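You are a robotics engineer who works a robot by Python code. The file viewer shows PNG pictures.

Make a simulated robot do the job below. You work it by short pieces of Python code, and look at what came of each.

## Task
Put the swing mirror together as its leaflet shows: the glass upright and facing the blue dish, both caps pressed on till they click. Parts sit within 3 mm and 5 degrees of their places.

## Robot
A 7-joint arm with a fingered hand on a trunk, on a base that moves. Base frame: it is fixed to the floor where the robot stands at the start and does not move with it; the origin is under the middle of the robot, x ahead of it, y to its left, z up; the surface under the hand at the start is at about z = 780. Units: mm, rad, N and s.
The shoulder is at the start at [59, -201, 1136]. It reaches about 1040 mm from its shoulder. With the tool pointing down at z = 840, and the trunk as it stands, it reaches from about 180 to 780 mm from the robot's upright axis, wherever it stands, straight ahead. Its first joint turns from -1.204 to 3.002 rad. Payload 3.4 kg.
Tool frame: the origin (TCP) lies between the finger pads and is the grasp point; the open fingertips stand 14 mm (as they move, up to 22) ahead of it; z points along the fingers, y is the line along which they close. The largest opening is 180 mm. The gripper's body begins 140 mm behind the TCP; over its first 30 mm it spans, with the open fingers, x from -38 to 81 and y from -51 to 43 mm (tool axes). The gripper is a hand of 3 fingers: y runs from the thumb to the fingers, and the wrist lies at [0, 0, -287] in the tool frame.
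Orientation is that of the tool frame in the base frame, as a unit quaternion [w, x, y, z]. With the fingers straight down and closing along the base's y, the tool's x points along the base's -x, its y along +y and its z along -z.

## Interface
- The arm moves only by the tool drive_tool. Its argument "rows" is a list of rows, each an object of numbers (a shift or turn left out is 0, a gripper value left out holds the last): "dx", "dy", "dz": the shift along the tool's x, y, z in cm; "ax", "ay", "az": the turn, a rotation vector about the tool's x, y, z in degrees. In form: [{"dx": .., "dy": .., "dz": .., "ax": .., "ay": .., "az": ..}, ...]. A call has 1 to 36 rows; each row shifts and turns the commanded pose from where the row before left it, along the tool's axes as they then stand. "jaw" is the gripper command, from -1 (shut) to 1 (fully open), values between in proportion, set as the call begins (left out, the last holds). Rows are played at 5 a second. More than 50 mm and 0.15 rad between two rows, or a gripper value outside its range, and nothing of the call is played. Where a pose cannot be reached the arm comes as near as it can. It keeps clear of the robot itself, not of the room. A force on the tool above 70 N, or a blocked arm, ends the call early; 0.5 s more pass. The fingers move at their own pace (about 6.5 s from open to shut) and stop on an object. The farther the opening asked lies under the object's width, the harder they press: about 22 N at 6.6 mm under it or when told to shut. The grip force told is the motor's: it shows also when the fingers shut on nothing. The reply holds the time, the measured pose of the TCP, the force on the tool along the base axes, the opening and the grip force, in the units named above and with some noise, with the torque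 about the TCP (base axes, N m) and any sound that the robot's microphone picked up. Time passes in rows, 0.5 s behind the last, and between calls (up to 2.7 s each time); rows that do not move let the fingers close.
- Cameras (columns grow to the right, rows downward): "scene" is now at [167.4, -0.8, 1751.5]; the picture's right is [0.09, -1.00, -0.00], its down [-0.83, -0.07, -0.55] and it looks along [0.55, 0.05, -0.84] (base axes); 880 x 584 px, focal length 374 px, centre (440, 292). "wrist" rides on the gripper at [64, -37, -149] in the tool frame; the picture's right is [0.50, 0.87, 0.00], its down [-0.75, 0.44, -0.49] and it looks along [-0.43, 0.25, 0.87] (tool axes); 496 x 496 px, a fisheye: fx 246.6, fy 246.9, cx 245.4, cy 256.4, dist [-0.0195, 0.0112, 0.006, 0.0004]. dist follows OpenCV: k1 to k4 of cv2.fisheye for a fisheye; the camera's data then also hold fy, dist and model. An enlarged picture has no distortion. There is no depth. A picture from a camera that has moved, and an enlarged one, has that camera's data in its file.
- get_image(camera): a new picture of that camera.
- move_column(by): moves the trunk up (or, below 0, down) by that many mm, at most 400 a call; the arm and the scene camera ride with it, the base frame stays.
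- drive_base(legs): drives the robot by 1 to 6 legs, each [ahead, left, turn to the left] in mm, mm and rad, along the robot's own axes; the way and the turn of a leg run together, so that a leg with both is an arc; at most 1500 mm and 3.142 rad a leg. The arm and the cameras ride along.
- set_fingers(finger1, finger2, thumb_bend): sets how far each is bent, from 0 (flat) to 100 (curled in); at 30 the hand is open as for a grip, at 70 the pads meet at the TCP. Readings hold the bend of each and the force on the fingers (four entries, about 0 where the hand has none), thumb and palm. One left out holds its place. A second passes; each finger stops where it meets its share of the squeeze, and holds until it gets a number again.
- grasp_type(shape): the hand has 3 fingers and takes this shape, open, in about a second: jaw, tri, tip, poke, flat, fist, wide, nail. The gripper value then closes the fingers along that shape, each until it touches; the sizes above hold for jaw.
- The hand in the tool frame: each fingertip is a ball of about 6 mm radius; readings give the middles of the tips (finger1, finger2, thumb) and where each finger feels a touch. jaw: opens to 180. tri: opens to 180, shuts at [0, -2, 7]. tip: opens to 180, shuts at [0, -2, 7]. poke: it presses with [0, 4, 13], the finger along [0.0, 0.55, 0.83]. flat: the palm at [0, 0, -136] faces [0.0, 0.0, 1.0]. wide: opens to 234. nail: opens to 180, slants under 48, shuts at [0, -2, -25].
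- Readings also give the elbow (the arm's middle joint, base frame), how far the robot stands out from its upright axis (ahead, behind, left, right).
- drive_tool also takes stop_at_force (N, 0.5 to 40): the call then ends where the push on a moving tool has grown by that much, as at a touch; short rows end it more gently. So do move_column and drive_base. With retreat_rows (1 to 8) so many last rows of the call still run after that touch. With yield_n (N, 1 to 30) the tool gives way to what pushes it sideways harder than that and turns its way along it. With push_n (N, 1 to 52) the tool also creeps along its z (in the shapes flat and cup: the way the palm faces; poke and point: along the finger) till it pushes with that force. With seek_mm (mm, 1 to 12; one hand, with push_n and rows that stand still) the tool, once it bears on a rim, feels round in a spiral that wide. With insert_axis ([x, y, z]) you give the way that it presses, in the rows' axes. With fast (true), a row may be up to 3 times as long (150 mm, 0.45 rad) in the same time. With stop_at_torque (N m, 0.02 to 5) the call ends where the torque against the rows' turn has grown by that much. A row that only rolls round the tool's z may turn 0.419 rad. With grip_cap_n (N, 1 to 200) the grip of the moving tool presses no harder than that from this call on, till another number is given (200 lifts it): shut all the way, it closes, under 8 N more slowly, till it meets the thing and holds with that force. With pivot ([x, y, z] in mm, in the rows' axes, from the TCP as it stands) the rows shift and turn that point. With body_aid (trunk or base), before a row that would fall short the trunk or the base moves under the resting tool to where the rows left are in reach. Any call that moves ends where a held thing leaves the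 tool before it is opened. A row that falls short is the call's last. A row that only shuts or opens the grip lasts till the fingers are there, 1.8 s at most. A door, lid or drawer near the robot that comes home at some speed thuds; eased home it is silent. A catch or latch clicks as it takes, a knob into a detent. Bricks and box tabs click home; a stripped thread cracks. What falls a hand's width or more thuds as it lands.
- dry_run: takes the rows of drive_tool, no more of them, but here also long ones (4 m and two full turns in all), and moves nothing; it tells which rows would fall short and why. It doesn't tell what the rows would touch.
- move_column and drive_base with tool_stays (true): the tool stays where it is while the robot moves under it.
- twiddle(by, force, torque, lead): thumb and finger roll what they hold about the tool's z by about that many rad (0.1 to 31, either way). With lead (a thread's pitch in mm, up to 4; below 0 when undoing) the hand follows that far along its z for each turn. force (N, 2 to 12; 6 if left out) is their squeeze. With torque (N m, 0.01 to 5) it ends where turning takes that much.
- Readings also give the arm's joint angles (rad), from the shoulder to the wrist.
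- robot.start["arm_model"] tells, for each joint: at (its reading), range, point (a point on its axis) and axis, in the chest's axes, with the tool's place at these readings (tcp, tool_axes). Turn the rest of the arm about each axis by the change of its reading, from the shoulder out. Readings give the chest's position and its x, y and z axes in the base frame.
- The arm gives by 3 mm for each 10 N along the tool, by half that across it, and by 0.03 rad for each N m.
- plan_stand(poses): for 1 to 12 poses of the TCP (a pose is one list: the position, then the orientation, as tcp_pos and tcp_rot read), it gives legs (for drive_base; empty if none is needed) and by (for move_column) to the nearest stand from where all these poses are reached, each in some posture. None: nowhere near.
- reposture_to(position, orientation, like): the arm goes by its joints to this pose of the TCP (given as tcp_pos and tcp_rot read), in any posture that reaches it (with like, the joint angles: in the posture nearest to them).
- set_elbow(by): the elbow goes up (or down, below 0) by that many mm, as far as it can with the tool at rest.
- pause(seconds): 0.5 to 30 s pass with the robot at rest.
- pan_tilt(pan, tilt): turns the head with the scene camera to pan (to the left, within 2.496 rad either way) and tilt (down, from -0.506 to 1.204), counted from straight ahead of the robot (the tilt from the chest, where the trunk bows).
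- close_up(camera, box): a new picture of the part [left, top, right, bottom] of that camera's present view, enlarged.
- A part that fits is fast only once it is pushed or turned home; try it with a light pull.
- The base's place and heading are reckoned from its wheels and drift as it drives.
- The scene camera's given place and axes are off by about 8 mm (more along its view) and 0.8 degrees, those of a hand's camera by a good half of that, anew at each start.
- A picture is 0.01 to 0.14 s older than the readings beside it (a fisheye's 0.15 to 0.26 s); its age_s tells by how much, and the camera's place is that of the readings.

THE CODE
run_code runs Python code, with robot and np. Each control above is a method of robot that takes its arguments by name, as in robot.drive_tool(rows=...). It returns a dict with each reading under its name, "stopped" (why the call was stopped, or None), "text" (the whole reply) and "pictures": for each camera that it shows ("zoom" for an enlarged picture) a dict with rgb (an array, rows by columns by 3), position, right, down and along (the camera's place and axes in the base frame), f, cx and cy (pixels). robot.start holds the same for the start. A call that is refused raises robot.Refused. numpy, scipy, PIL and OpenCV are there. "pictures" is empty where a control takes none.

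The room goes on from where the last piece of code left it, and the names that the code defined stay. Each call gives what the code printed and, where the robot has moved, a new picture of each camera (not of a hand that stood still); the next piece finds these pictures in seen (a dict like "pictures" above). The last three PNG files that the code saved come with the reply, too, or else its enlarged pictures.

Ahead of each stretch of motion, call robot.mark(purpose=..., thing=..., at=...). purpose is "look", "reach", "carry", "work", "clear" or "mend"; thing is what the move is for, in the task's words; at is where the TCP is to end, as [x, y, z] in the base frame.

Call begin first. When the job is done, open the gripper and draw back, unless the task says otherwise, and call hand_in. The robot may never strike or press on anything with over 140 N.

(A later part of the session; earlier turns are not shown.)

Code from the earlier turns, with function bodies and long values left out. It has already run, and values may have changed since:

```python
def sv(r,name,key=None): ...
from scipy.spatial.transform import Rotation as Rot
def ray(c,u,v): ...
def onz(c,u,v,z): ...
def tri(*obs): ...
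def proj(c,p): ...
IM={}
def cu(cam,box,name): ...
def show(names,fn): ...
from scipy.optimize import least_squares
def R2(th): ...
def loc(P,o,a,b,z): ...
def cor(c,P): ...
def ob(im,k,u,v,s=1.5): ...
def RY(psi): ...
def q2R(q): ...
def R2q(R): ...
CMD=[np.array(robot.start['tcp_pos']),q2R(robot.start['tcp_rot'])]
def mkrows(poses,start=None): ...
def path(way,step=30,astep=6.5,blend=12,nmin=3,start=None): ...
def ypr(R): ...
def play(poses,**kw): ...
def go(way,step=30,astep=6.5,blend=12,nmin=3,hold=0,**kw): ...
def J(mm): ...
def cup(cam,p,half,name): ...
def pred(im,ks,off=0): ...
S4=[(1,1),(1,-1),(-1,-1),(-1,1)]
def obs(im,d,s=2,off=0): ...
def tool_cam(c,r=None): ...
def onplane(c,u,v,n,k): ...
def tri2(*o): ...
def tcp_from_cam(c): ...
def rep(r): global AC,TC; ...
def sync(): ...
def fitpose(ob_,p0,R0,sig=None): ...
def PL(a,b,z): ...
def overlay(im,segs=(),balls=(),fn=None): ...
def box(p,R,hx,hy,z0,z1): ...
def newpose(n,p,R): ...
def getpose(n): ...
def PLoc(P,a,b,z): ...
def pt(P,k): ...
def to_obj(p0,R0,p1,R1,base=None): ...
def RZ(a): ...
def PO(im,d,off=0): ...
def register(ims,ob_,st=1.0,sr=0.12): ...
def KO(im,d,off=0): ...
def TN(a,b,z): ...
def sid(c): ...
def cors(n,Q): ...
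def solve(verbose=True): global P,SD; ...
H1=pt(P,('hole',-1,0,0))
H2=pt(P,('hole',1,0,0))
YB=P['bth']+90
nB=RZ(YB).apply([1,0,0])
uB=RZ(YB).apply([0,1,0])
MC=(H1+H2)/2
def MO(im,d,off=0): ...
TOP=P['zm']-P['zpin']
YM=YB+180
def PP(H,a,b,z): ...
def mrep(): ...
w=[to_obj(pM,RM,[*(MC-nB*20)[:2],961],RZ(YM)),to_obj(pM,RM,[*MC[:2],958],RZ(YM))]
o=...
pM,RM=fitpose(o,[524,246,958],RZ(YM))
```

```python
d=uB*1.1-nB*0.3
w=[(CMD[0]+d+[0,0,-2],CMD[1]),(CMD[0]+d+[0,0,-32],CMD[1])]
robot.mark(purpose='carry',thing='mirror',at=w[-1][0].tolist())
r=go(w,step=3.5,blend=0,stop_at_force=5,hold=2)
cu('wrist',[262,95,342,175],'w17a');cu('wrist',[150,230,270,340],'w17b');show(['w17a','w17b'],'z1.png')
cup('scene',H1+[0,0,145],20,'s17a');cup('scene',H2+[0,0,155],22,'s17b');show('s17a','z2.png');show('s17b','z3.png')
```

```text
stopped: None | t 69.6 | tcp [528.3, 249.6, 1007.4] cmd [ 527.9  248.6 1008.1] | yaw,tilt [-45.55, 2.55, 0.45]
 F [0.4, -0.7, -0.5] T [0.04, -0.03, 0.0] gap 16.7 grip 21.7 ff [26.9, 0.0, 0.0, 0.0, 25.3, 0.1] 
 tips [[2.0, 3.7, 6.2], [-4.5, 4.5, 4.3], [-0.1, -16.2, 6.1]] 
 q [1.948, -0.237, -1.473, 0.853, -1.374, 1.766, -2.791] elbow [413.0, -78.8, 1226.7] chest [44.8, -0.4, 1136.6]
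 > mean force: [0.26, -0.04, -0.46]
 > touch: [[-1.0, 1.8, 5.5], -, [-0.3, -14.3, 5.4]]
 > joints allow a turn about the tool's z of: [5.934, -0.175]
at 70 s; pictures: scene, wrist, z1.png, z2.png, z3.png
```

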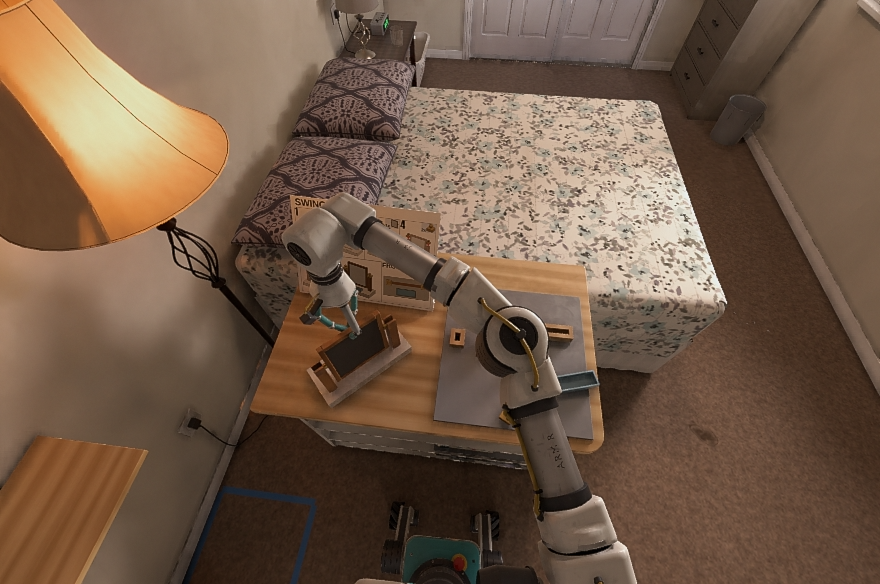

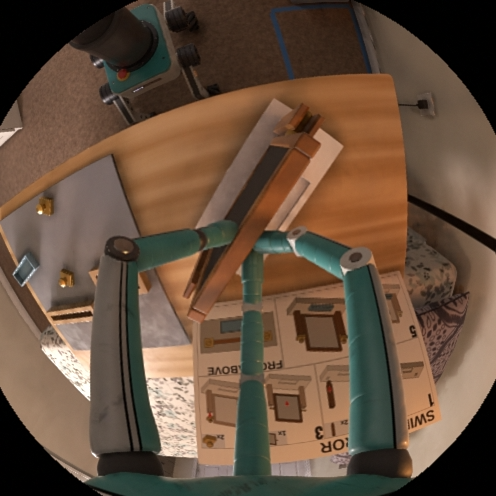

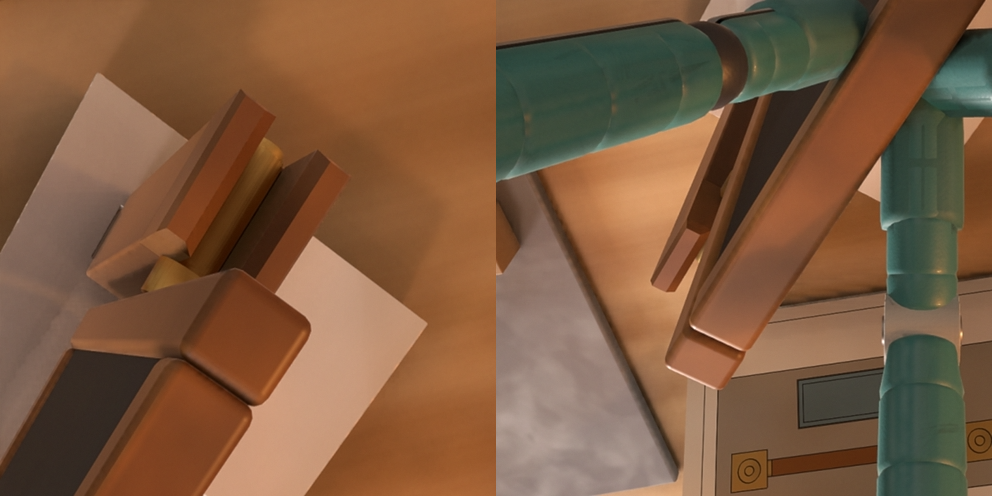

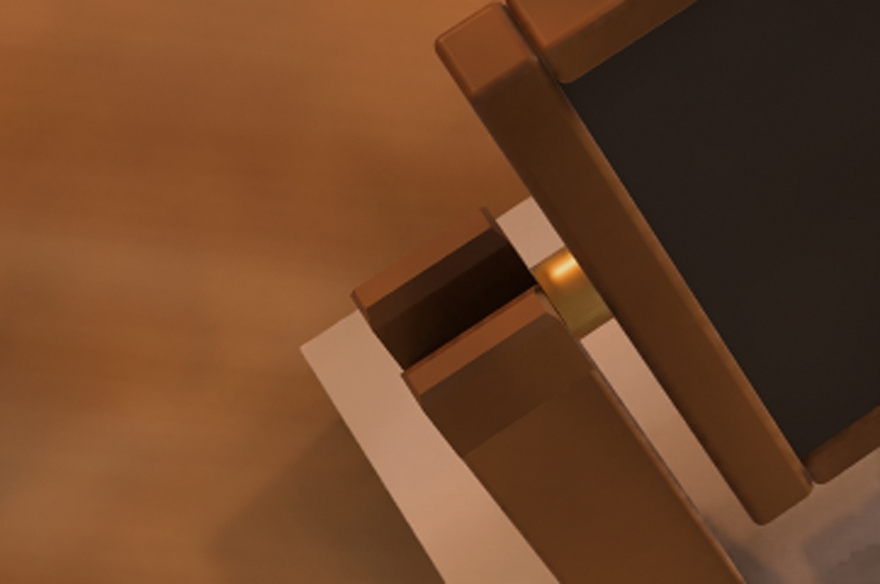

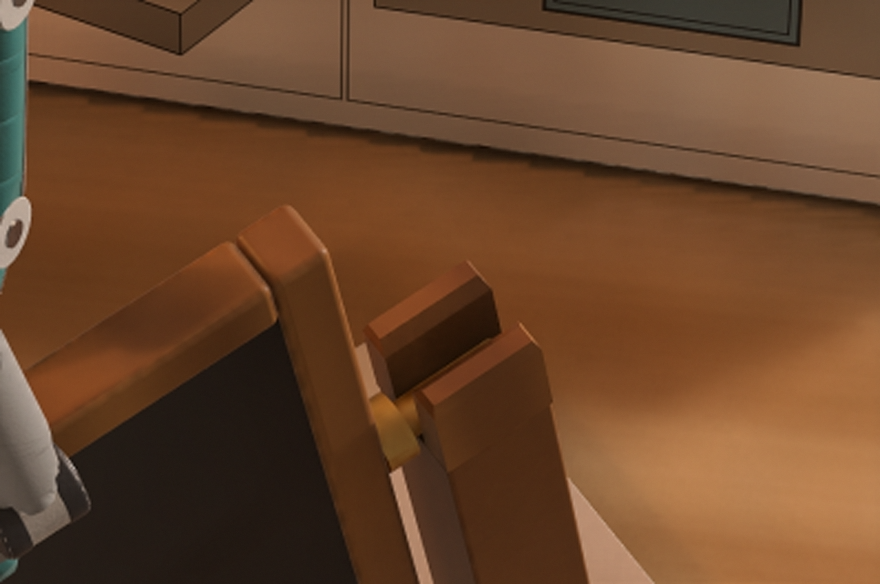

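```python
C1=pt(P,('cap','c1',0,0,'zc'));C2=pt(P,('cap','c2',0,0,'zc'))
ps1=270+P['c1th']
w=[([527,248,1042],RY(313.5)),([470,110,1040],RY(285)),([C1[0]+2,C1[1]+12,900],RY(ps1)),([C1[0],C1[1],845],RY(ps1))]
t=robot.dry_run(rows=mkrows(w+[([C1[0],C1[1],811],RY(ps1))]))['text'];print(t)
if t.startswith('every'):
    robot.mark(purpose='clear',thing='mirror',at=[527,248,1042])
    r=play([tuple(CMD)]*5,jaw=J(44))
    assert r['finger_gap']>36
    robot.mark(purpose='reach',thing='cap',at=[C1[0],C1[1],811])
    r=go(w,step=28,blend=8,hold=1)
    cu('wrist',[195,160,305,270],'w18a');show('w18a','z1.png')
    cup('scene',MC+[0,0,110],50,'s18');show('s18','z2.png')
def circ(c,R,r,z,n=24): 
    q=[c+R.apply([r*np.cos(a),r*np.sin(a),z]) for a in np.linspace(0,2*np.pi,n+1)];return list(zip(q[:-1],q[1:]))
pred('w18a',[('cap','c1',a,b,'zc') for a,b in S4]+[('cap','c1',0,0,'zk')])
```

```text
every row is in reach
fingertips at the last pose, as now bent (base frame): [[429.0, -138.0, 806.0], [425.0, -143.0, 808.0], [410.0, -128.0, 806.0]]
stopped: None | t 72.0 | tcp [527.4, 250.0, 1007.4] cmd [ 527.9  248.6 1008.1] | yaw,tilt [-45.8, 2.59, 0.35]
 F [0.0, 0.2, -0.1] T [-0.02, 0.01, 0.0] gap 43.5 grip 0.0 ff [0.1, 0.1, 0.0, 0.1, 0.0, 0.0] 
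 tips [[25.4, 13.9, 7.4], [-24.4, 14.5, 6.9], [0.7, -28.9, 7.1]] 
 q [1.946, -0.237, -1.475, 0.857, -1.375, 1.765, -2.789] elbow [416.8, -80.3, 1224.9] chest [44.7, -0.4, 1136.6]
 > mean force: [0.22, -0.03, 0.03]
 > joints allow a turn about the tool's z of: [5.934, -0.175]
stopped: None | t 76.8 | tcp [424.4, -137.7, 845.5] cmd [ 424.8 -138.   845. ] | yaw,tilt [-121.59, -0.11, -0.2]
 F [-0.6, -0.4, 0.5] T [-0.03, 0.03, -0.02] gap 43.5 grip 0.0 ff [0.0, 0.0, 0.0, 0.0, 0.1, 0.0] 
 tips [[25.4, 13.9, 7.4], [-24.4, 14.5, 6.9], [0.7, -28.9, 7.1]] 
 q [1.754, 0.876, -1.634, 2.096, -1.562, 1.541, -1.372] elbow [331.2, -475.3, 1147.3] chest [42.8, -5.1, 1136.9]
 > joints allow a turn about the tool's z of: [4.363, -1.571]
w18a {('cap', 'c1', 1, 1, 'zc'): (366, 259), ('cap', 'c1', 1, -1, 'zc'): (282, 384), ('cap', 'c1', -1, -1, 'zc'): (147, 314), ('cap', 'c1', -1, 1, 'zc'): (225, 178), ('cap', 'c1', 0, 0, 'zk'): (256, 328)}
at 77 s; pictures: scene, wrist, z1.png, z2.png
```

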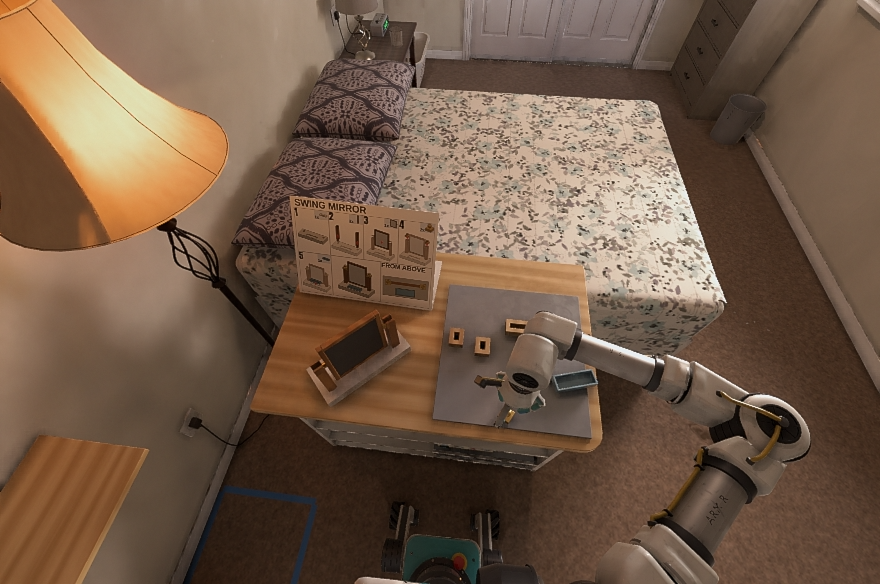

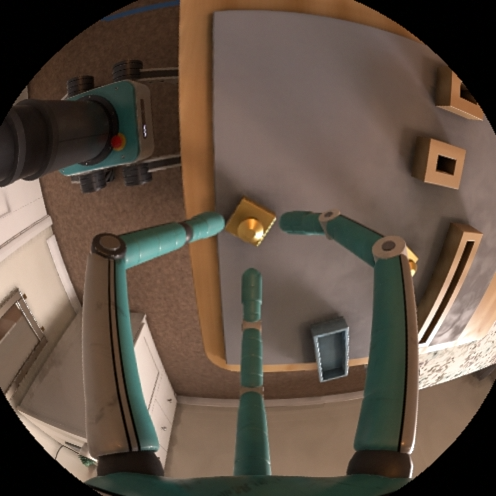

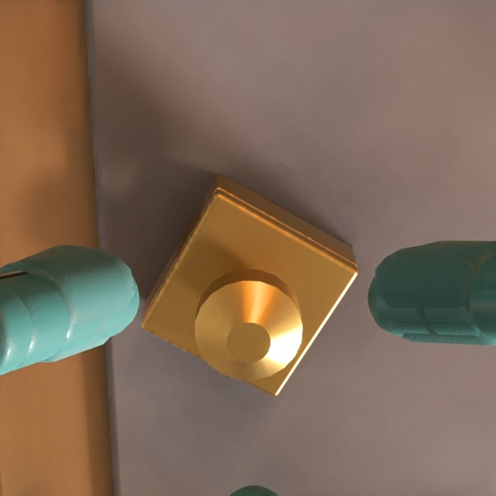

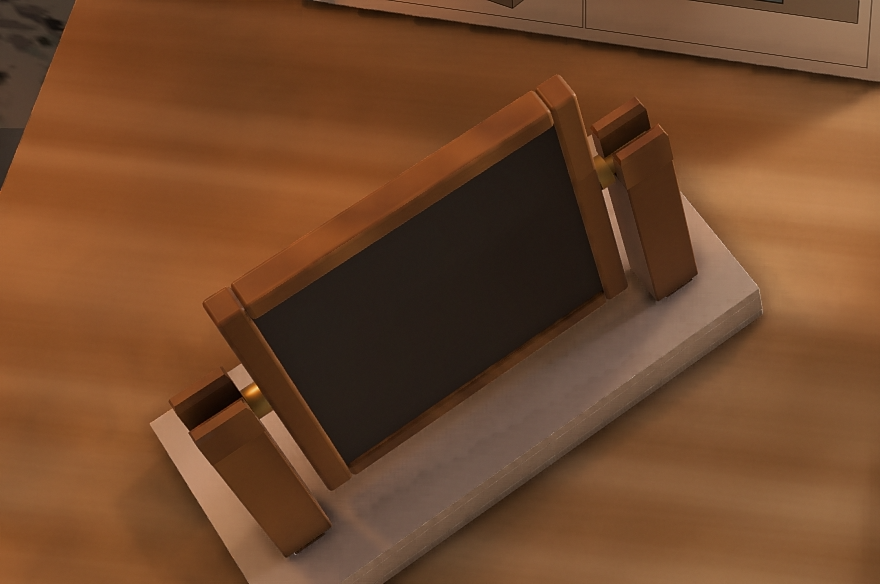

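```python
cu('wrist',[220,190,282,252],'w18b');cu('wrist',[302,308,362,388],'w18d');cu('wrist',[408,130,474,196],'w18h');show(['w18b','w18d'],'z1.png');show(['w18h'],'z2.png')
pred('w18b',[('cap','c1',a,b,'zc') for a,b in S4]+[('cap','c1',0,0,'zk')]);pred('w18d',[('dish',a,b,'zd') for a,b in S4],496);pred('w18h',[('hold','pR',a,b,'zh') for a,b in S4])
print(tcp_from_cam(IM['w18b'])[0])
for n,tp in (('wp',[402.1,-187.2,1061.3]),('w1p',[610.1,-67.9,980.9]),('w2a',[607,-70.7,871.7]),('w3a',[606.7,-76.9,927.4]),('w4a',[460,318.2,899.3]),('w5a',[458.4,316.4,894.7]),('w6a',[459.5,316.6,870.3]),('w7a',[628.9,-.5,873.9]),('w8a',[628.6,-.7,872.9]),('w9a',[599.6,169.7,899.8]),('w10a',[599.1,168.2,893.8]),('w11a',[597.9,168.6,871]),('w12a',[668.3,-228.4,995.5]),('w13a',[667.9,-229.6,971.3]),('w14a',[665.7,-228.4,1046]),('w15a',[499,224.9,1044.2]),('w16a',[528.9,249.8,1040.1]),('w17a',[528.3,249.6,1007.4]),('w18a',[424.4,-137.7,845.5])):
    p,R=tcp_from_cam(dict(IM[n],**IM[n].get('raw',{})));print(n,p-tp,R.inv().apply(p-tp))
p,R=tcp_from_cam(IM['w18a']);print([proj(cor(IM['w18a'],P),p+R.apply(t)) for t in ([24.5,14.1,7.1],[-24.5,14.1,7.1],[0,-28.3,7.1])],IM['w18a']['f'])
o=MO('s18',{(-6,-80,TOP):(202,301),(6,-80,TOP):(218,326),(-6,80,TOP):(560,73),(6,80,TOP):(577,92),(6,-80,-104):(332,492),(6,80,-104):(627,287)})
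pM,RM=fitpose(o,[524,246,927],RZ(YM));mrep()
```

```text
w18b {('cap', 'c1', 1, 1, 'zc'): (454, 203), ('cap', 'c1', 1, -1, 'zc'): (303, 428), ('cap', 'c1', -1, -1, 'zc'): (62, 301), ('cap', 'c1', -1, 1, 'zc'): (201, 59), ('cap', 'c1', 0, 0, 'zk'): (257, 327)}
w18d {('dish', 1, 1, 'zd'): (833, 381), ('dish', 1, -1, 'zd'): (676, 405), ('dish', -1, -1, 'zd'): (621, 135), ('dish', -1, 1, 'zd'): (807, 100)}
w18h {('hold', 'pR', 1, 1, 'zh'): (389, 179), ('hold', 'pR', 1, -1, 'zh'): (282, 365), ('hold', 'pR', -1, -1, 'zh'): (88, 364), ('hold', 'pR', -1, 1, 'zh'): (169, 178)}
[ 424.1 -138.3  846.2]
wp [ 1.6 -0.3 -0. ] [-1.6 -0.3  0. ]
w1p [1.3 0.1 0.1] [-1.3  0.1 -0.1]
w2a [ 1.1  1.1 -0.7] [-1.1  1.2  0.6]
w3a [-1.  -0.8 -0.1] [ 1.  -0.8  0. ]
w4a [ 0.7  0.1 -0.8] [-0.6 -0.5  0.8]
w5a [ 0.8  0.6 -1.4] [-0.9 -0.2  1.4]
w6a [ 0.  -0.4 -1.3] [ 0.2 -0.4  1.3]
w7a [ 0.5  0.2 -1.9] [-0.5  0.3  1.9]
w8a [-0.1 -0.2  0.3] [ 0.1 -0.2 -0.3]
w9a [ 0.2 -1.4 -1.6] [ 0.8 -1.3  1.5]
w10a [-0.2 -0.1 -0.8] [0.2 0.  0.8]
w11a [ 0.   0.6 -0. ] [-0.4  0.4  0. ]
w12a [-0.8  0.1 -0.3] [-0.1  0.8  0.3]
w13a [-2.2  0.2  0.7] [-0.2  2.2 -0.7]
w14a [ 1.7 -1.1  0.3] [ 1.1 -1.7 -0.3]
w15a [ 1.1 -0.1 -1.8] [-0.9  0.7  1.8]
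w16a [ 1.  -0.8 -0.8] [-1.3  0.2  0.8]
w17a [-0.2 -0.2 -0.9] [-0.1 -0.2  0.9]
w18a [-0.3 -0.6  0.7] [-0.7  0.1 -0.7]
[array([410.1, 299.1]), array([251.7, 522.8]), array([ 99.4, 298.2])] 1031.3
res [0.6, 0.8, 0.2, -0.9, -0.2, -0.7, -0.6, 0.8, -1.3, 0.3, 1.3, -0.4]
pose [524.6 247.4 925.1] zyx [-136.39, -0.49, 0.89] axis [-0.0086, -0.0155, 0.9998]
pin-slot (n,u,z over post top) [  0.5   0.3 -21.4] bottom [  2.4 -19.2  14.6]
pin-slot (n,u,z over post top) [  1.7   0.3 -22.5] bottom [ 3.3 20.8 13.8]
at 77 s; pictures: z1.png, z2.png
```

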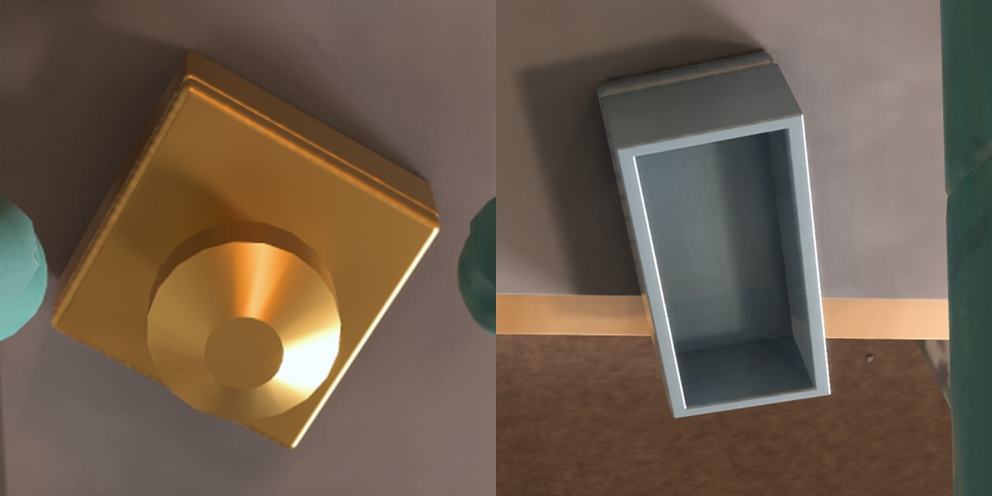

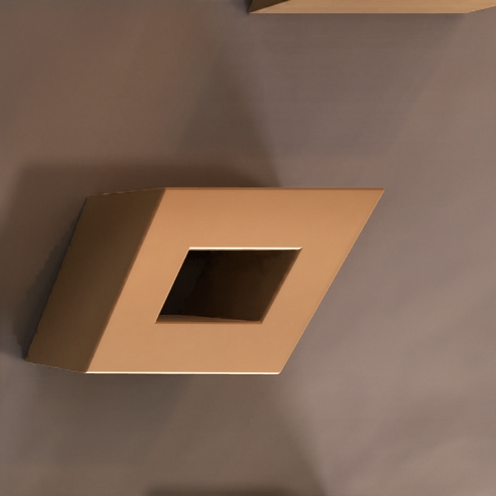

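```python
register(['w18a','w18b','w18d','w18h'],KO('w18b',{('cap','c1',1,1,'zc'):(441,228),('cap','c1',1,-1,'zc'):(293,450),('cap','c1',-1,-1,'zc'):(51,326),('cap','c1',-1,1,'zc'):(187,84),('cap','c1',0,0,'zk'):(243,353)})+KO('w18d',{('dish',1,1,'zd'):(830,394),('dish',1,-1,'zd'):(673,418),('dish',-1,-1,'zd'):(616,150),('dish',-1,1,'zd'):(803,114)},496)+KO('w18h',{('hold','pR',1,1,'zh'):(385,188),('hold','pR',1,-1,'zh'):(280,374),('hold','pR',-1,-1,'zh'):(85,373),('hold','pR',-1,1,'zh'):(165,187)}),st=2)
pT,RT=tcp_from_cam(IM['w18b']);print(pT,np.round(ypr(RT),2),CMD[0])
c=cor(IM['w18b'],P)
def fitc(c,C,uvs):
    f=lambda x:[np.linalg.norm(onz(c,u,v,x[1])[:2]-C[:2])-x[0] for u,v in uvs]
    r=least_squares(f,[10,812]);return r.x,r.fun
print(fitc(c,C1,[(147,330),(250,241),(341,325),(240,417),(170,272),(315,268)]))
print(fitc(c,C1,[(254,222),(185,240),(318,250),(153,285)]))
print(P['zc'],P['zk'],P['zmat'])
```

```text
reg [1.54, 1.72, -1.66, 0.11, 0.02, -0.05] res [0.7, -0.9, -1.4, 1.3, -1.9, -0.6, 0.8, -0.3, 0.7, 0.5, 0.0, 0.0, 0.3, -0.2, 0.5, -1.2, 0.4, -0.2, 0.5, 0.6, -0.3, -0.1, -0.1, -0.1, 0.0, 1.0]
[ 425.5 -136.3  844.4] [-121.6   -0.1   -0.3] [ 424.8 -138.   845. ]
(array([ 10. , 813.3]), array([ 0. , -0.1,  0.1, -0.1, -0. ,  0.1]))
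(array([ 10.1, 808. ]), array([-0.1, -0.1,  0.3, -0.1]))
798.3923037988832 818.894989925327 785.5612232195592
at 77 s; pictures: none, as the robot has not moved
```

```python
g=np.array([424.1,-139.6,812.0])
robot.mark(purpose='reach',thing='cap',at=g.tolist())
r=go([(g+[0,0,22],CMD[1]),(g,CMD[1])],step=8,blend=3,jaw=J(31))
r=play([tuple(CMD)]*6,jaw=-1)
cu('wrist',[210,190,290,270],'w19a');show('w19a','z1.png');cup('scene',C1,18,'s19');show('s19','z2.png')
```

```text
stopped: None | t 78.5 | tcp [424.1, -138.4, 814.4] cmd [ 424.1 -139.6  812. ] | yaw,tilt [-121.59, -0.27, -0.24]
 F [0.8, -0.2, 5.1] T [0.04, -0.11, -0.01] gap 30.7 grip 0.0 ff [5.6, 0.0, 0.1, 0.0, 0.0, 0.0] 
 tips [[17.9, 10.5, 5.5], [-18.5, 11.4, 7.3], [0.2, -22.3, 8.1]] 
 q [1.702, 0.88, -1.656, 2.098, -1.625, 1.501, -1.37] elbow [329.5, -479.2, 1131.6] chest [42.4, -4.8, 1137.1]
 > touch: [[16.4, 13.1, 14.2], -, -]
 > joints allow a turn about the tool's z of: [4.363, -1.571]
stopped: None | t 81.3 | tcp [422.6, -138.2, 814.1] cmd [ 424.1 -139.6  812. ] | yaw,tilt [-121.59, 0.04, -0.16]
 F [-0.5, 0.3, 4.0] T [0.1, 0.03, -0.01] gap 20.7 grip 21.4 ff [26.3, 22.2, 0.0, 0.1, 20.8, 0.0] 
 tips [[11.5, 7.3, 4.9], [-12.7, 7.9, 5.8], [0.0, -11.7, 6.3]] 
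 q [1.698, 0.881, -1.658, 2.096, -1.623, 1.499, -1.372] elbow [328.3, -476.6, 1133.5] chest [43.2, -4.1, 1138.2]
 > mean force: [0.44, 0.95, 5.53]
 > touch: [[9.3, 6.0, 7.7], [-11.1, 6.8, 5.8], [0.1, -11.8, 12.7]]
 > joints allow a turn about the tool's z of: [4.363, -1.571]
at 81 s; pictures: scene, wrist, z1.png, z2.png
```

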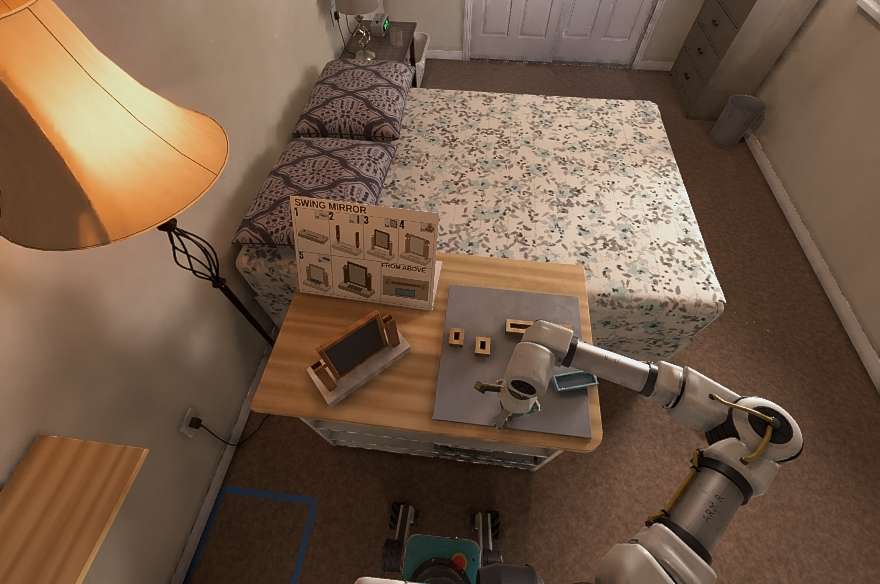

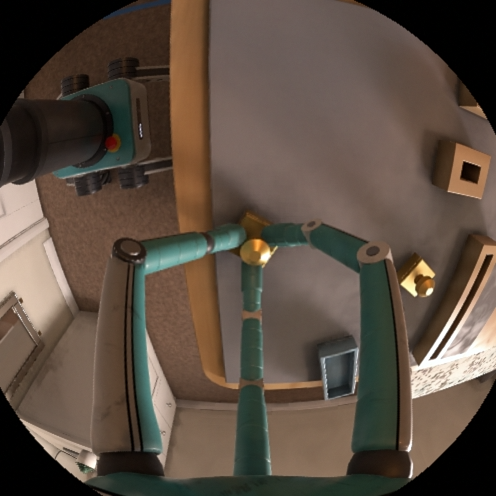

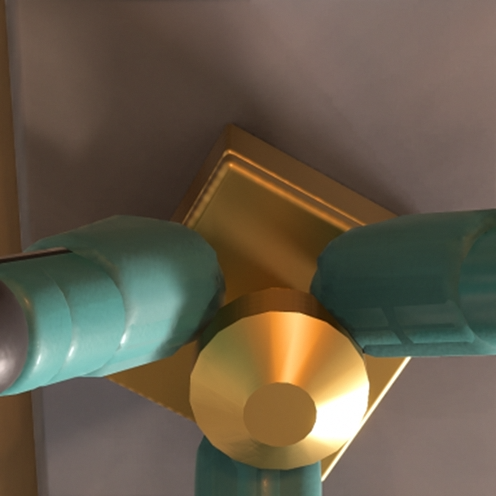

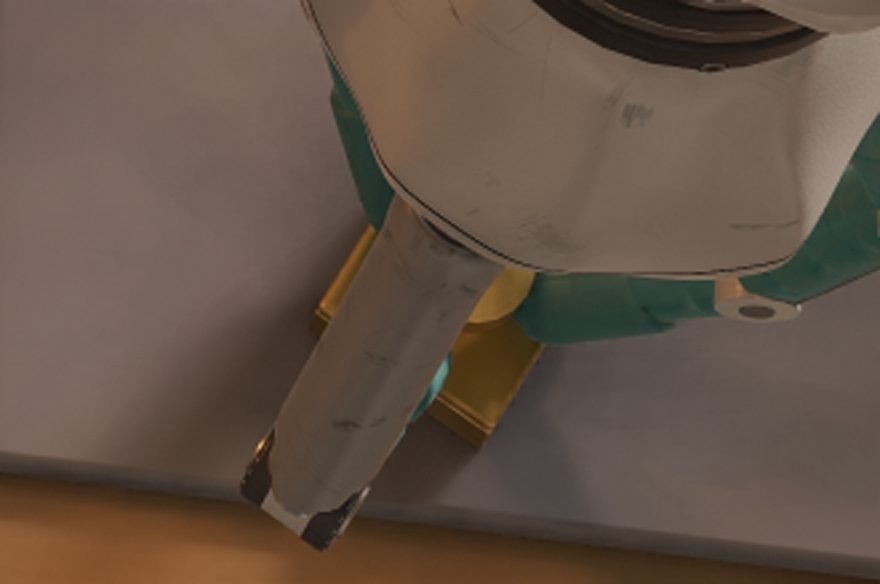

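```python
Rg=RY(YB+180)
w=[(g+[0,0,45],CMD[1]),([425,180,1020],RY(228)),([H1[0]-2,H1[1]-4,1038],Rg),([H1[0],H1[1]-1.5,988],Rg)]
print(robot.dry_run(rows=mkrows(w))['text'])
robot.mark(purpose='carry',thing='cap',at=[H1[0],H1[1],968])
r=go(w,step=28,blend=8,hold=2)
cu('wrist',[210,175,300,265+5],'w20a');cu('wrist',[90,120,290,280],'w20b');show(['w20a','w20b'],'z1.png');cup('scene',H1+[0,0,150],22,'s20');show('s20','z2.png')
pred('w20a',[('base',-1,-1,'zb'),('hole',-1,1,-1),('hole',-1,-1,-1)]);pred('w20b',[('base',a,b,'zb') for a,b in S4]+[('pock',a,b,'zb') for a,b in S4],496);pred('s20',[('base',-1,1,'zb')])
```

```text
every row is in reach
fingertips at the last pose, as now bent (base frame): [[470.0, 321.0, 982.0], [452.0, 304.0, 982.0], [448.0, 328.0, 981.0]]
stopped: None | t 87.3 | tcp [456.2, 318.8, 987.2] cmd [455.5 317.8 988. ] | yaw,tilt [-136.72, 0.0, -0.0]
 F [-0.2, 0.2, -0.7] T [-0.01, 0.03, 0.0] gap 21.5 grip 21.6 ff [26.5, 22.7, 0.0, 0.0, 22.1, 0.0] 
 tips [[11.5, 5.6, 5.4], [-13.3, 6.0, 5.0], [0.3, -12.9, 5.8]] 
 q [1.991, -0.377, -1.552, 0.908, -1.309, 1.667, -1.028] elbow [393.5, -30.0, 1233.7] chest [45.0, 0.3, 1138.3]
 > mean force: [0.22, 0.29, -0.59]
 > touch: [[9.2, 5.7, 5.8], [-10.4, 5.2, 6.3], [1.5, -14.5, 12.7]]
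 > joints allow a turn about the tool's z of: [4.014, -1.92]
w20a {('base', -1, -1, 'zb'): (52, 127), ('hole', -1, 1, -1): (217, 122), ('hole', -1, -1, -1): (167, 93)}
w20b {('base', 1, 1, 'zb'): (1238, 318), ('base', 1, -1, 'zb'): (1120, 437), ('base', -1, -1, 'zb'): (839, 280), ('base', -1, 1, 'zb'): (930, 105), ('pock', 1, 1, 'zb'): (1152, 278), ('pock', 1, -1, 'zb'): (1108, 330), ('pock', -1, -1, 'zb'): (981, 251), ('pock', -1, 1, 'zb'): (1021, 189)}
s20 {('base', -1, 1, 'zb'): (320, 355)}
at 88 s; pictures: scene, wrist, z1.png, z2.png
```

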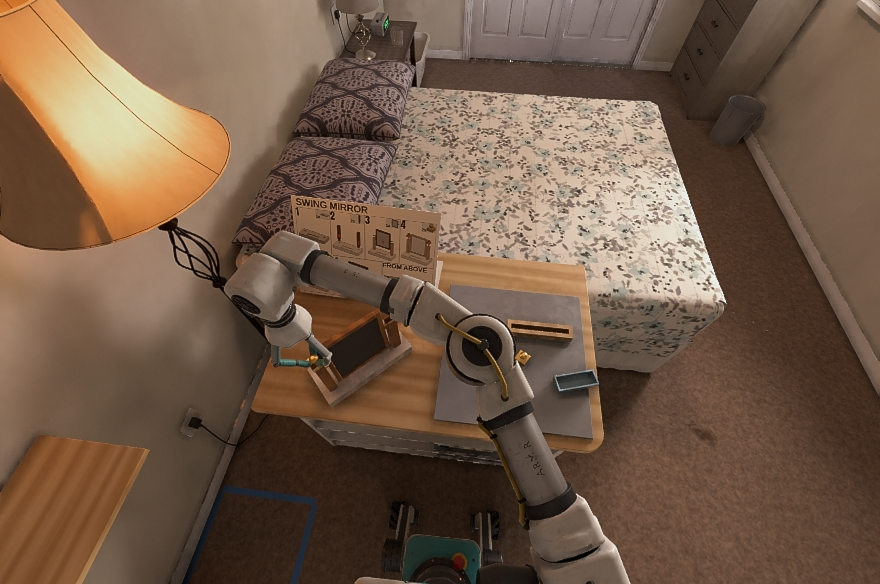

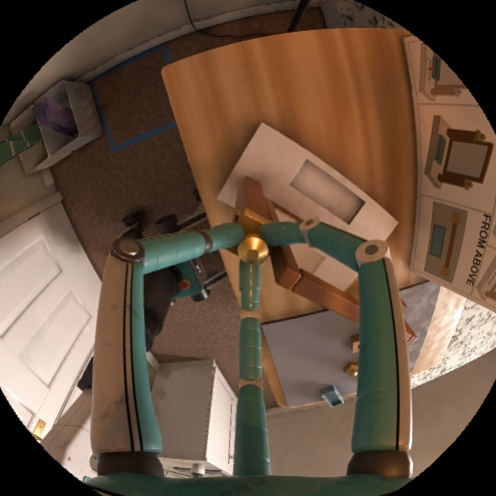

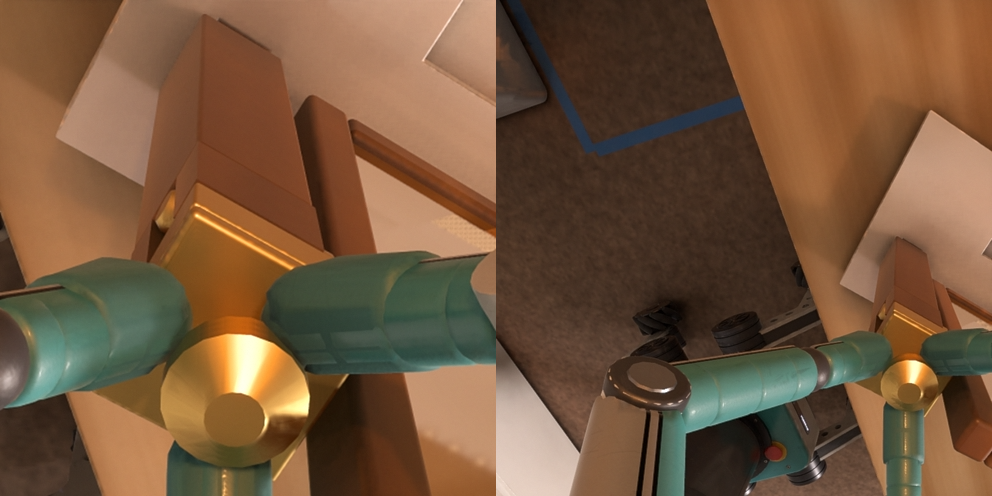

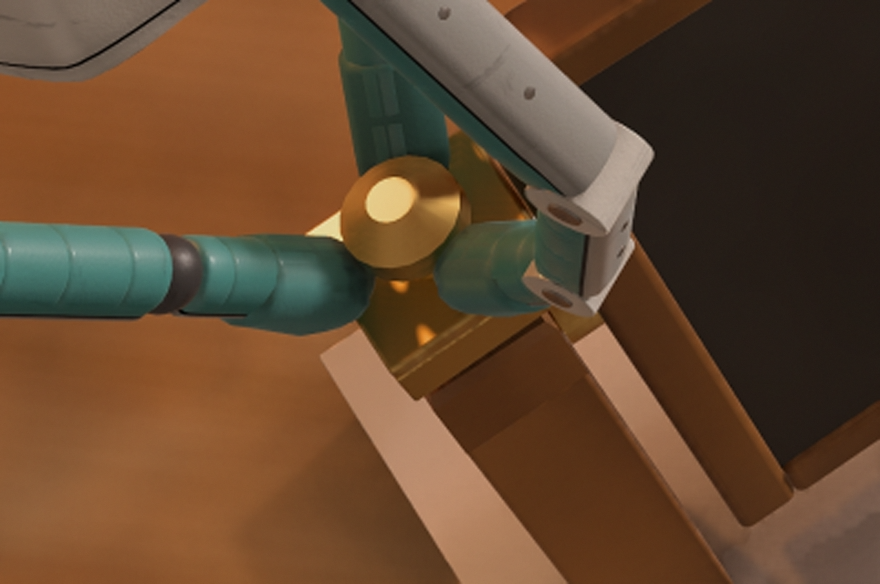

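```python
cu('wrist',[218,200,288,270],'w20c');cu('wrist',[280,150,370,230],'w20d');show(['w20c','w20d'],'z1.png')
pred('w20d',[('pock',a,b,'zb') for a,b in S4],496)
print({k:np.round(proj(cor(IM['w20a'],P),PP(H1,*k))).tolist() for k in[(1,1,'zh'),(1,-1,'zh'),(1,1,'zs'),(1,-1,'zs'),(-1,1,'zs')]})
print({k:np.round(proj(cor(IM['s20'],P),PP(H1,*k))).tolist() for k in[(-1,1,'zs'),(-1,-1,'zs'),(-1,1,'zu'),(-1,-1,'zu')]})
```

```text
w20d {('pock', 1, 1, 'zb'): (932, 312), ('pock', 1, -1, 'zb'): (831, 431), ('pock', -1, -1, 'zb'): (541, 250), ('pock', -1, 1, 'zb'): (633, 110)}
{(1, 1, 'zh'): [199.0, 2.0], (1, -1, 'zh'): [278.0, 50.0], (1, 1, 'zs'): [192.0, 127.0], (1, -1, 'zs'): [309.0, 194.0], (-1, 1, 'zs'): [127.0, 239.0]}
{(-1, 1, 'zs'): [467.0, 456.0], (-1, -1, 'zs'): [587.0, 376.0], (-1, 1, 'zu'): [429.0, 400.0], (-1, -1, 'zu'): [545.0, 323.0]}
at 88 s; pictures: z1.png
```

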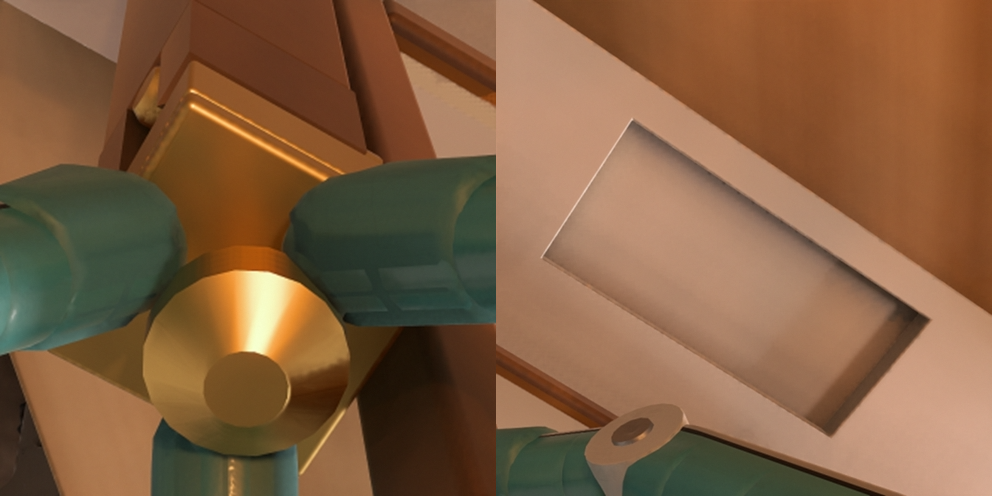

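```python
register(['w20a','w20b','w20c','w20d'],KO('w20d',{('pock',1,1,'zb'):(932,319),('pock',1,-1,'zb'):(831,438),('pock',-1,-1,'zb'):(541,258),('pock',-1,1,'zb'):(633,118)},496)+KO('w20a',{('base',-1,-1,'zb'):(55,137)})+KO('w20b',{('base',-1,1,'zb'):(930,109)},496)+[('w20a',PP(H1,1,1,'zs'),(199,140)),('w20a',PP(H1,1,-1,'zs'),(316,207))],st=2)
register(['s20'],KO('s20',{('base',-1,1,'zb'):(319,355)})+[('s20',PP(H1,-1,1,'zs'),(468,454)),('s20',PP(H1,-1,-1,'zs'),(588,373))])
def fitgen(pts,lines,circs,p0,R0,tilt_sd=3):
    def f(x):
        R=Rot.from_rotvec(x[3:])*R0;T=lambda l:x[:3]+R.apply(l);e=[]
        for im,l,uv in pts: e+=list(proj(cor(IM[im],P),T(l))-np.array(uv))
        for im,a,b,uvs in lines:
            c=cor(IM[im],P);A,B=proj(c,T(a)),proj(c,T(b));d=(B-A)/np.linalg.norm(B-A)
            e+=[d[0]*(v-A[1])-d[1]*(u-A[0]) for u,v in uvs]
        for im,rad,z,uvs in circs:
            c=cor(IM[im],P);C=T([0,0,z]);n=R.apply([0,0,1]);k=c['f']/((C-c['position'])@c['along'])
            e+=[(np.linalg.norm(onplane(c,u,v,n,n@C)-C)-rad)*k for u,v in uvs]
        return np.r_[e,np.degrees(x[3:5])/tilt_sd]
    r=least_squares(f,np.r_[p0,0,0,0],loss='soft_l1',f_scale=2,x_scale=[1,1,1,.01,.01,.01]);R=Rot.from_rotvec(r.x[3:])*R0
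    sd=np.sqrt(np.diag(np.linalg.inv(r.jac.T@r.jac)))*1.5
    print('res',np.round(r.fun,1).tolist());print('pose',r.x[:3],'zyx',np.round(R.as_euler('zyx',degrees=True),2).tolist(),'sd',np.round(sd[:3],2).tolist(),np.round(np.degrees(sd[3:]),2).tolist());return r.x[:3],R
h=15.85;HC=12.8
pts=MO('w20c',{(0,0,20.5):(247,389),(h,h,-HC):(192,57),(h,-h,-HC):(384,159)})+MO('s20',{(0,0,20.5):(391,199),(-h,h,-HC):(417,402),(h,h,0):(304,235),(h,-h,0):(466,128)})
lines=[('w20c',(-h,h,0),(-h,-h,0),[(48,352),(143,400)]),('w20c',(-h,-h,0),(h,-h,0),[(303,474),(405,329)]),('w20c',(h,h,-HC),(-h,h,-HC),[(128,168)]),('s20',(-h,h,-HC),(-h,-h,-HC),[(540,319)])]
circs=[('w20c',10,14.9,[(143,360),(250,270),(350,360),(245,455),(170,298)]),('w20c',10,9.6,[(245,246)]),('s20',10,14.9,[(341,215),(405,155),(460,207)])]
pC,RC=fitgen(pts,lines,circs,[*H1[:2],974],RZ(YB))
print('cap bottom - post top',RZ(YB).inv().apply(pC+RC.apply([0,0,-HC])-H1-[0,0,140.1]),'axis',np.degrees(RZ(YB).inv().apply(RC.apply([0,0,1]))[:2]))
pT,RT=tcp_from_cam(IM['w20c']);print(pT,RT.inv().apply(pC-pT))
```

```text
reg [-1.09, 2.55, 0.04, -0.01, -0.2, -0.04] res [-0.1, 0.3, 0.2, -0.8, 2.0, 0.2, 1.6, 0.6, 0.0, -0.5, 1.3, 1.0, -1.0, 0.1, -1.7, -0.4]
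reg [-0.42, 0.32, -0.1, -0.0, 0.01, -0.04] res [1.2, -1.2, -0.9, 0.4, -0.3, 0.8]
res [1.1, 1.9, -0.5, 3.8, 61.8, 40.8, -2.5, 6.8, -3.6, 3.9, -5.6, 6.7, -3.5, 1.9, 0.7, 1.5, 0.2, 2.4, 2.2, 1.3, 1.8, -1.0, -1.5, 2.2, 2.1, 0.9, -0.1, 9.3, 0.4, -0.4, -0.2]
pose [456.4 317.7 971.8] zyx [44.33, -0.7, -1.19] sd [0.09, 0.12, 0.2] [0.4, 0.37, 0.43]
cap bottom - post top [-0.5 -2.  12. ] axis [0.3 1.3]
[456.  320.9 986.7] [-1.9  2.4 14.9]
at 88 s; pictures: none, as the robot has not moved
```

```python
c=cor(IM['w18b'],P);Rc=RZ(P['c1th']);n=Rc.apply([0,1,0])
for uv in[(188,52),(431,183),(300,112),(187,84),(441,228)]: print(Rc.inv().apply(onplane(c,*uv,n,n@C1+h)-C1))
pts2=[p_ for i,p_ in enumerate(pts) if i not in(2,5)]
pC,RC=fitgen(pts2,lines,circs,[*H1[:2],974],RZ(YB))
def crep(H): print('cap bottom - post top',RZ(YB).inv().apply(pC+RC.apply([0,0,-HC])-H-[0,0,140.1]),'axis',np.degrees(RZ(YB).inv().apply(RC.apply([0,0,1]))[:2]))
crep(H1)
def capsegs(p,R): return box(p,R,h,h,-HC,0)+circ(p,R,10,14.9)+circ(p,R,4,20.5)
overlay('w20c',capsegs(pC,RC),fn='z1.png');overlay('s20',capsegs(pC,RC),fn='z2.png')
keep=(pC,RC)
W=lambda l:[x for x in l if x[0][0]=='w']
pC,RC=fitgen(W(pts2),W(lines),W(circs),[*H1[:2],974],RZ(YB));crep(H1);pC,RC=keep
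```

```text
[-16.1  15.9 -11.6]
[ 16.1  15.9 -14.6]
[ -1.7  15.9 -13.1]
[-16.   15.8   0.5]
[15.6 15.9  0.7]
res [0.4, 1.8, 0.7, 4.8, -3.1, 6.9, -3.2, 3.8, -2.9, 1.7, 0.5, 0.7, -0.4, 1.4, 3.4, 1.2, 1.2, -1.1, -1.1, 1.6, 1.7, 1.1, -0.3, 9.3, 0.9, -0.5, -0.3]
pose [456.3 317.7 971.9] zyx [44.14, -0.81, -1.58] sd [0.08, 0.11, 0.19] [0.38, 0.34, 0.42]
cap bottom - post top [-0.6 -2.1 12. ] axis [0.5 1.7]
res [-0.4, 2.7, 0.1, 0.7, 0.2, 0.1, 0.1, 0.9, 0.3, -0.8, -1.7, -1.5, 0.2, 0.2, -0.1, -0.4, -0.3]
pose [456.5 318.6 973.6] zyx [43.89, -0.87, -1.32] sd [0.11, 0.27, 0.54] [0.35, 0.35, 0.46]
cap bottom - post top [ 0.2 -1.5 13.8] axis [0.3 1.6]
at 88 s; pictures: z1.png, z2.png
```

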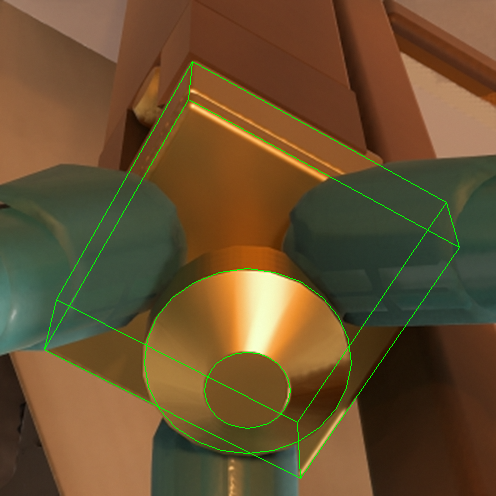

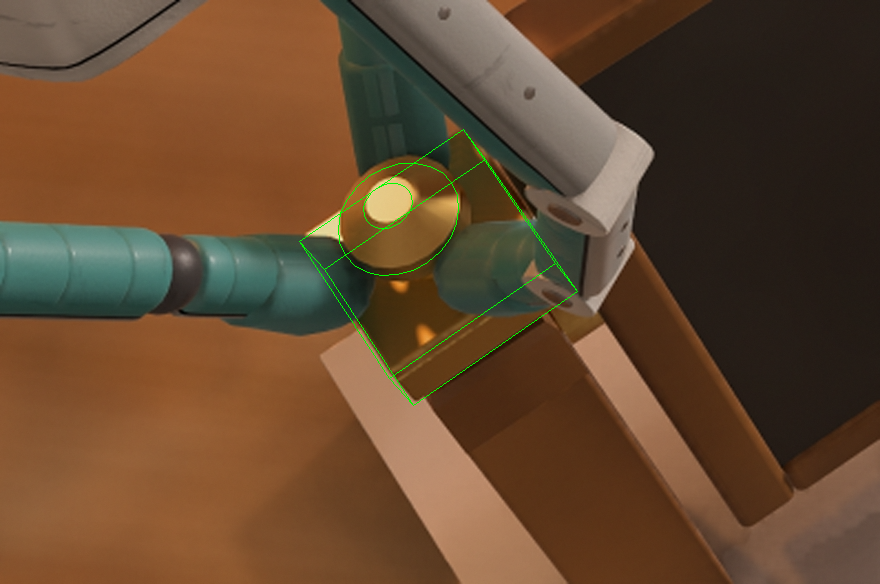

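```python
pC=np.array([456.45,318.1,972.6]);RC=Rot.from_euler('zyx',[44,-.8,-1.3],degrees=True)
w=[to_obj(pC,RC,[*H1[:2],947.1+HC+2.5],RZ(YB))]
r=go(w,step=5,astep=2,hold=1)
cu('wrist',[210,175,300,270],'w21a');cu('wrist',[218,200,288,270],'w21c');cu('wrist',[280,150,370,230],'w21d');show(['w21a','w21c'],'z1.png');cup('scene',H1+[0,0,150],22,'s21');show('s21','z2.png');show('w21d','z3.png')
```

```text
stopped: None | t 89.5 | tcp [456.3, 319.4, 977.3] cmd [454.7 318.6 977.8] | yaw,tilt [-137.66, 0.88, 1.01]
 F [-0.3, -0.6, 0.0] T [0.03, -0.01, -0.01] gap 20.9 grip 21.6 ff [26.4, 22.3, 0.0, 0.0, 22.4, 0.1] 
 tips [[11.5, 5.6, 5.4], [-13.3, 6.0, 5.0], [0.3, -12.9, 5.8]] 
 q [1.965, -0.36, -1.555, 0.93, -1.311, 1.641, -1.007] elbow [394.3, -34.3, 1228.4] chest [45.1, 0.1, 1138.2]
 > touch: [[9.5, 5.4, 7.2], [-10.1, 6.4, 5.7], [1.2, -14.1, 12.5]]
 > joints allow a turn about the tool's z of: [4.014, -1.92]
at 89 s; pictures: scene, wrist, z1.png, z2.png, z3.png
```

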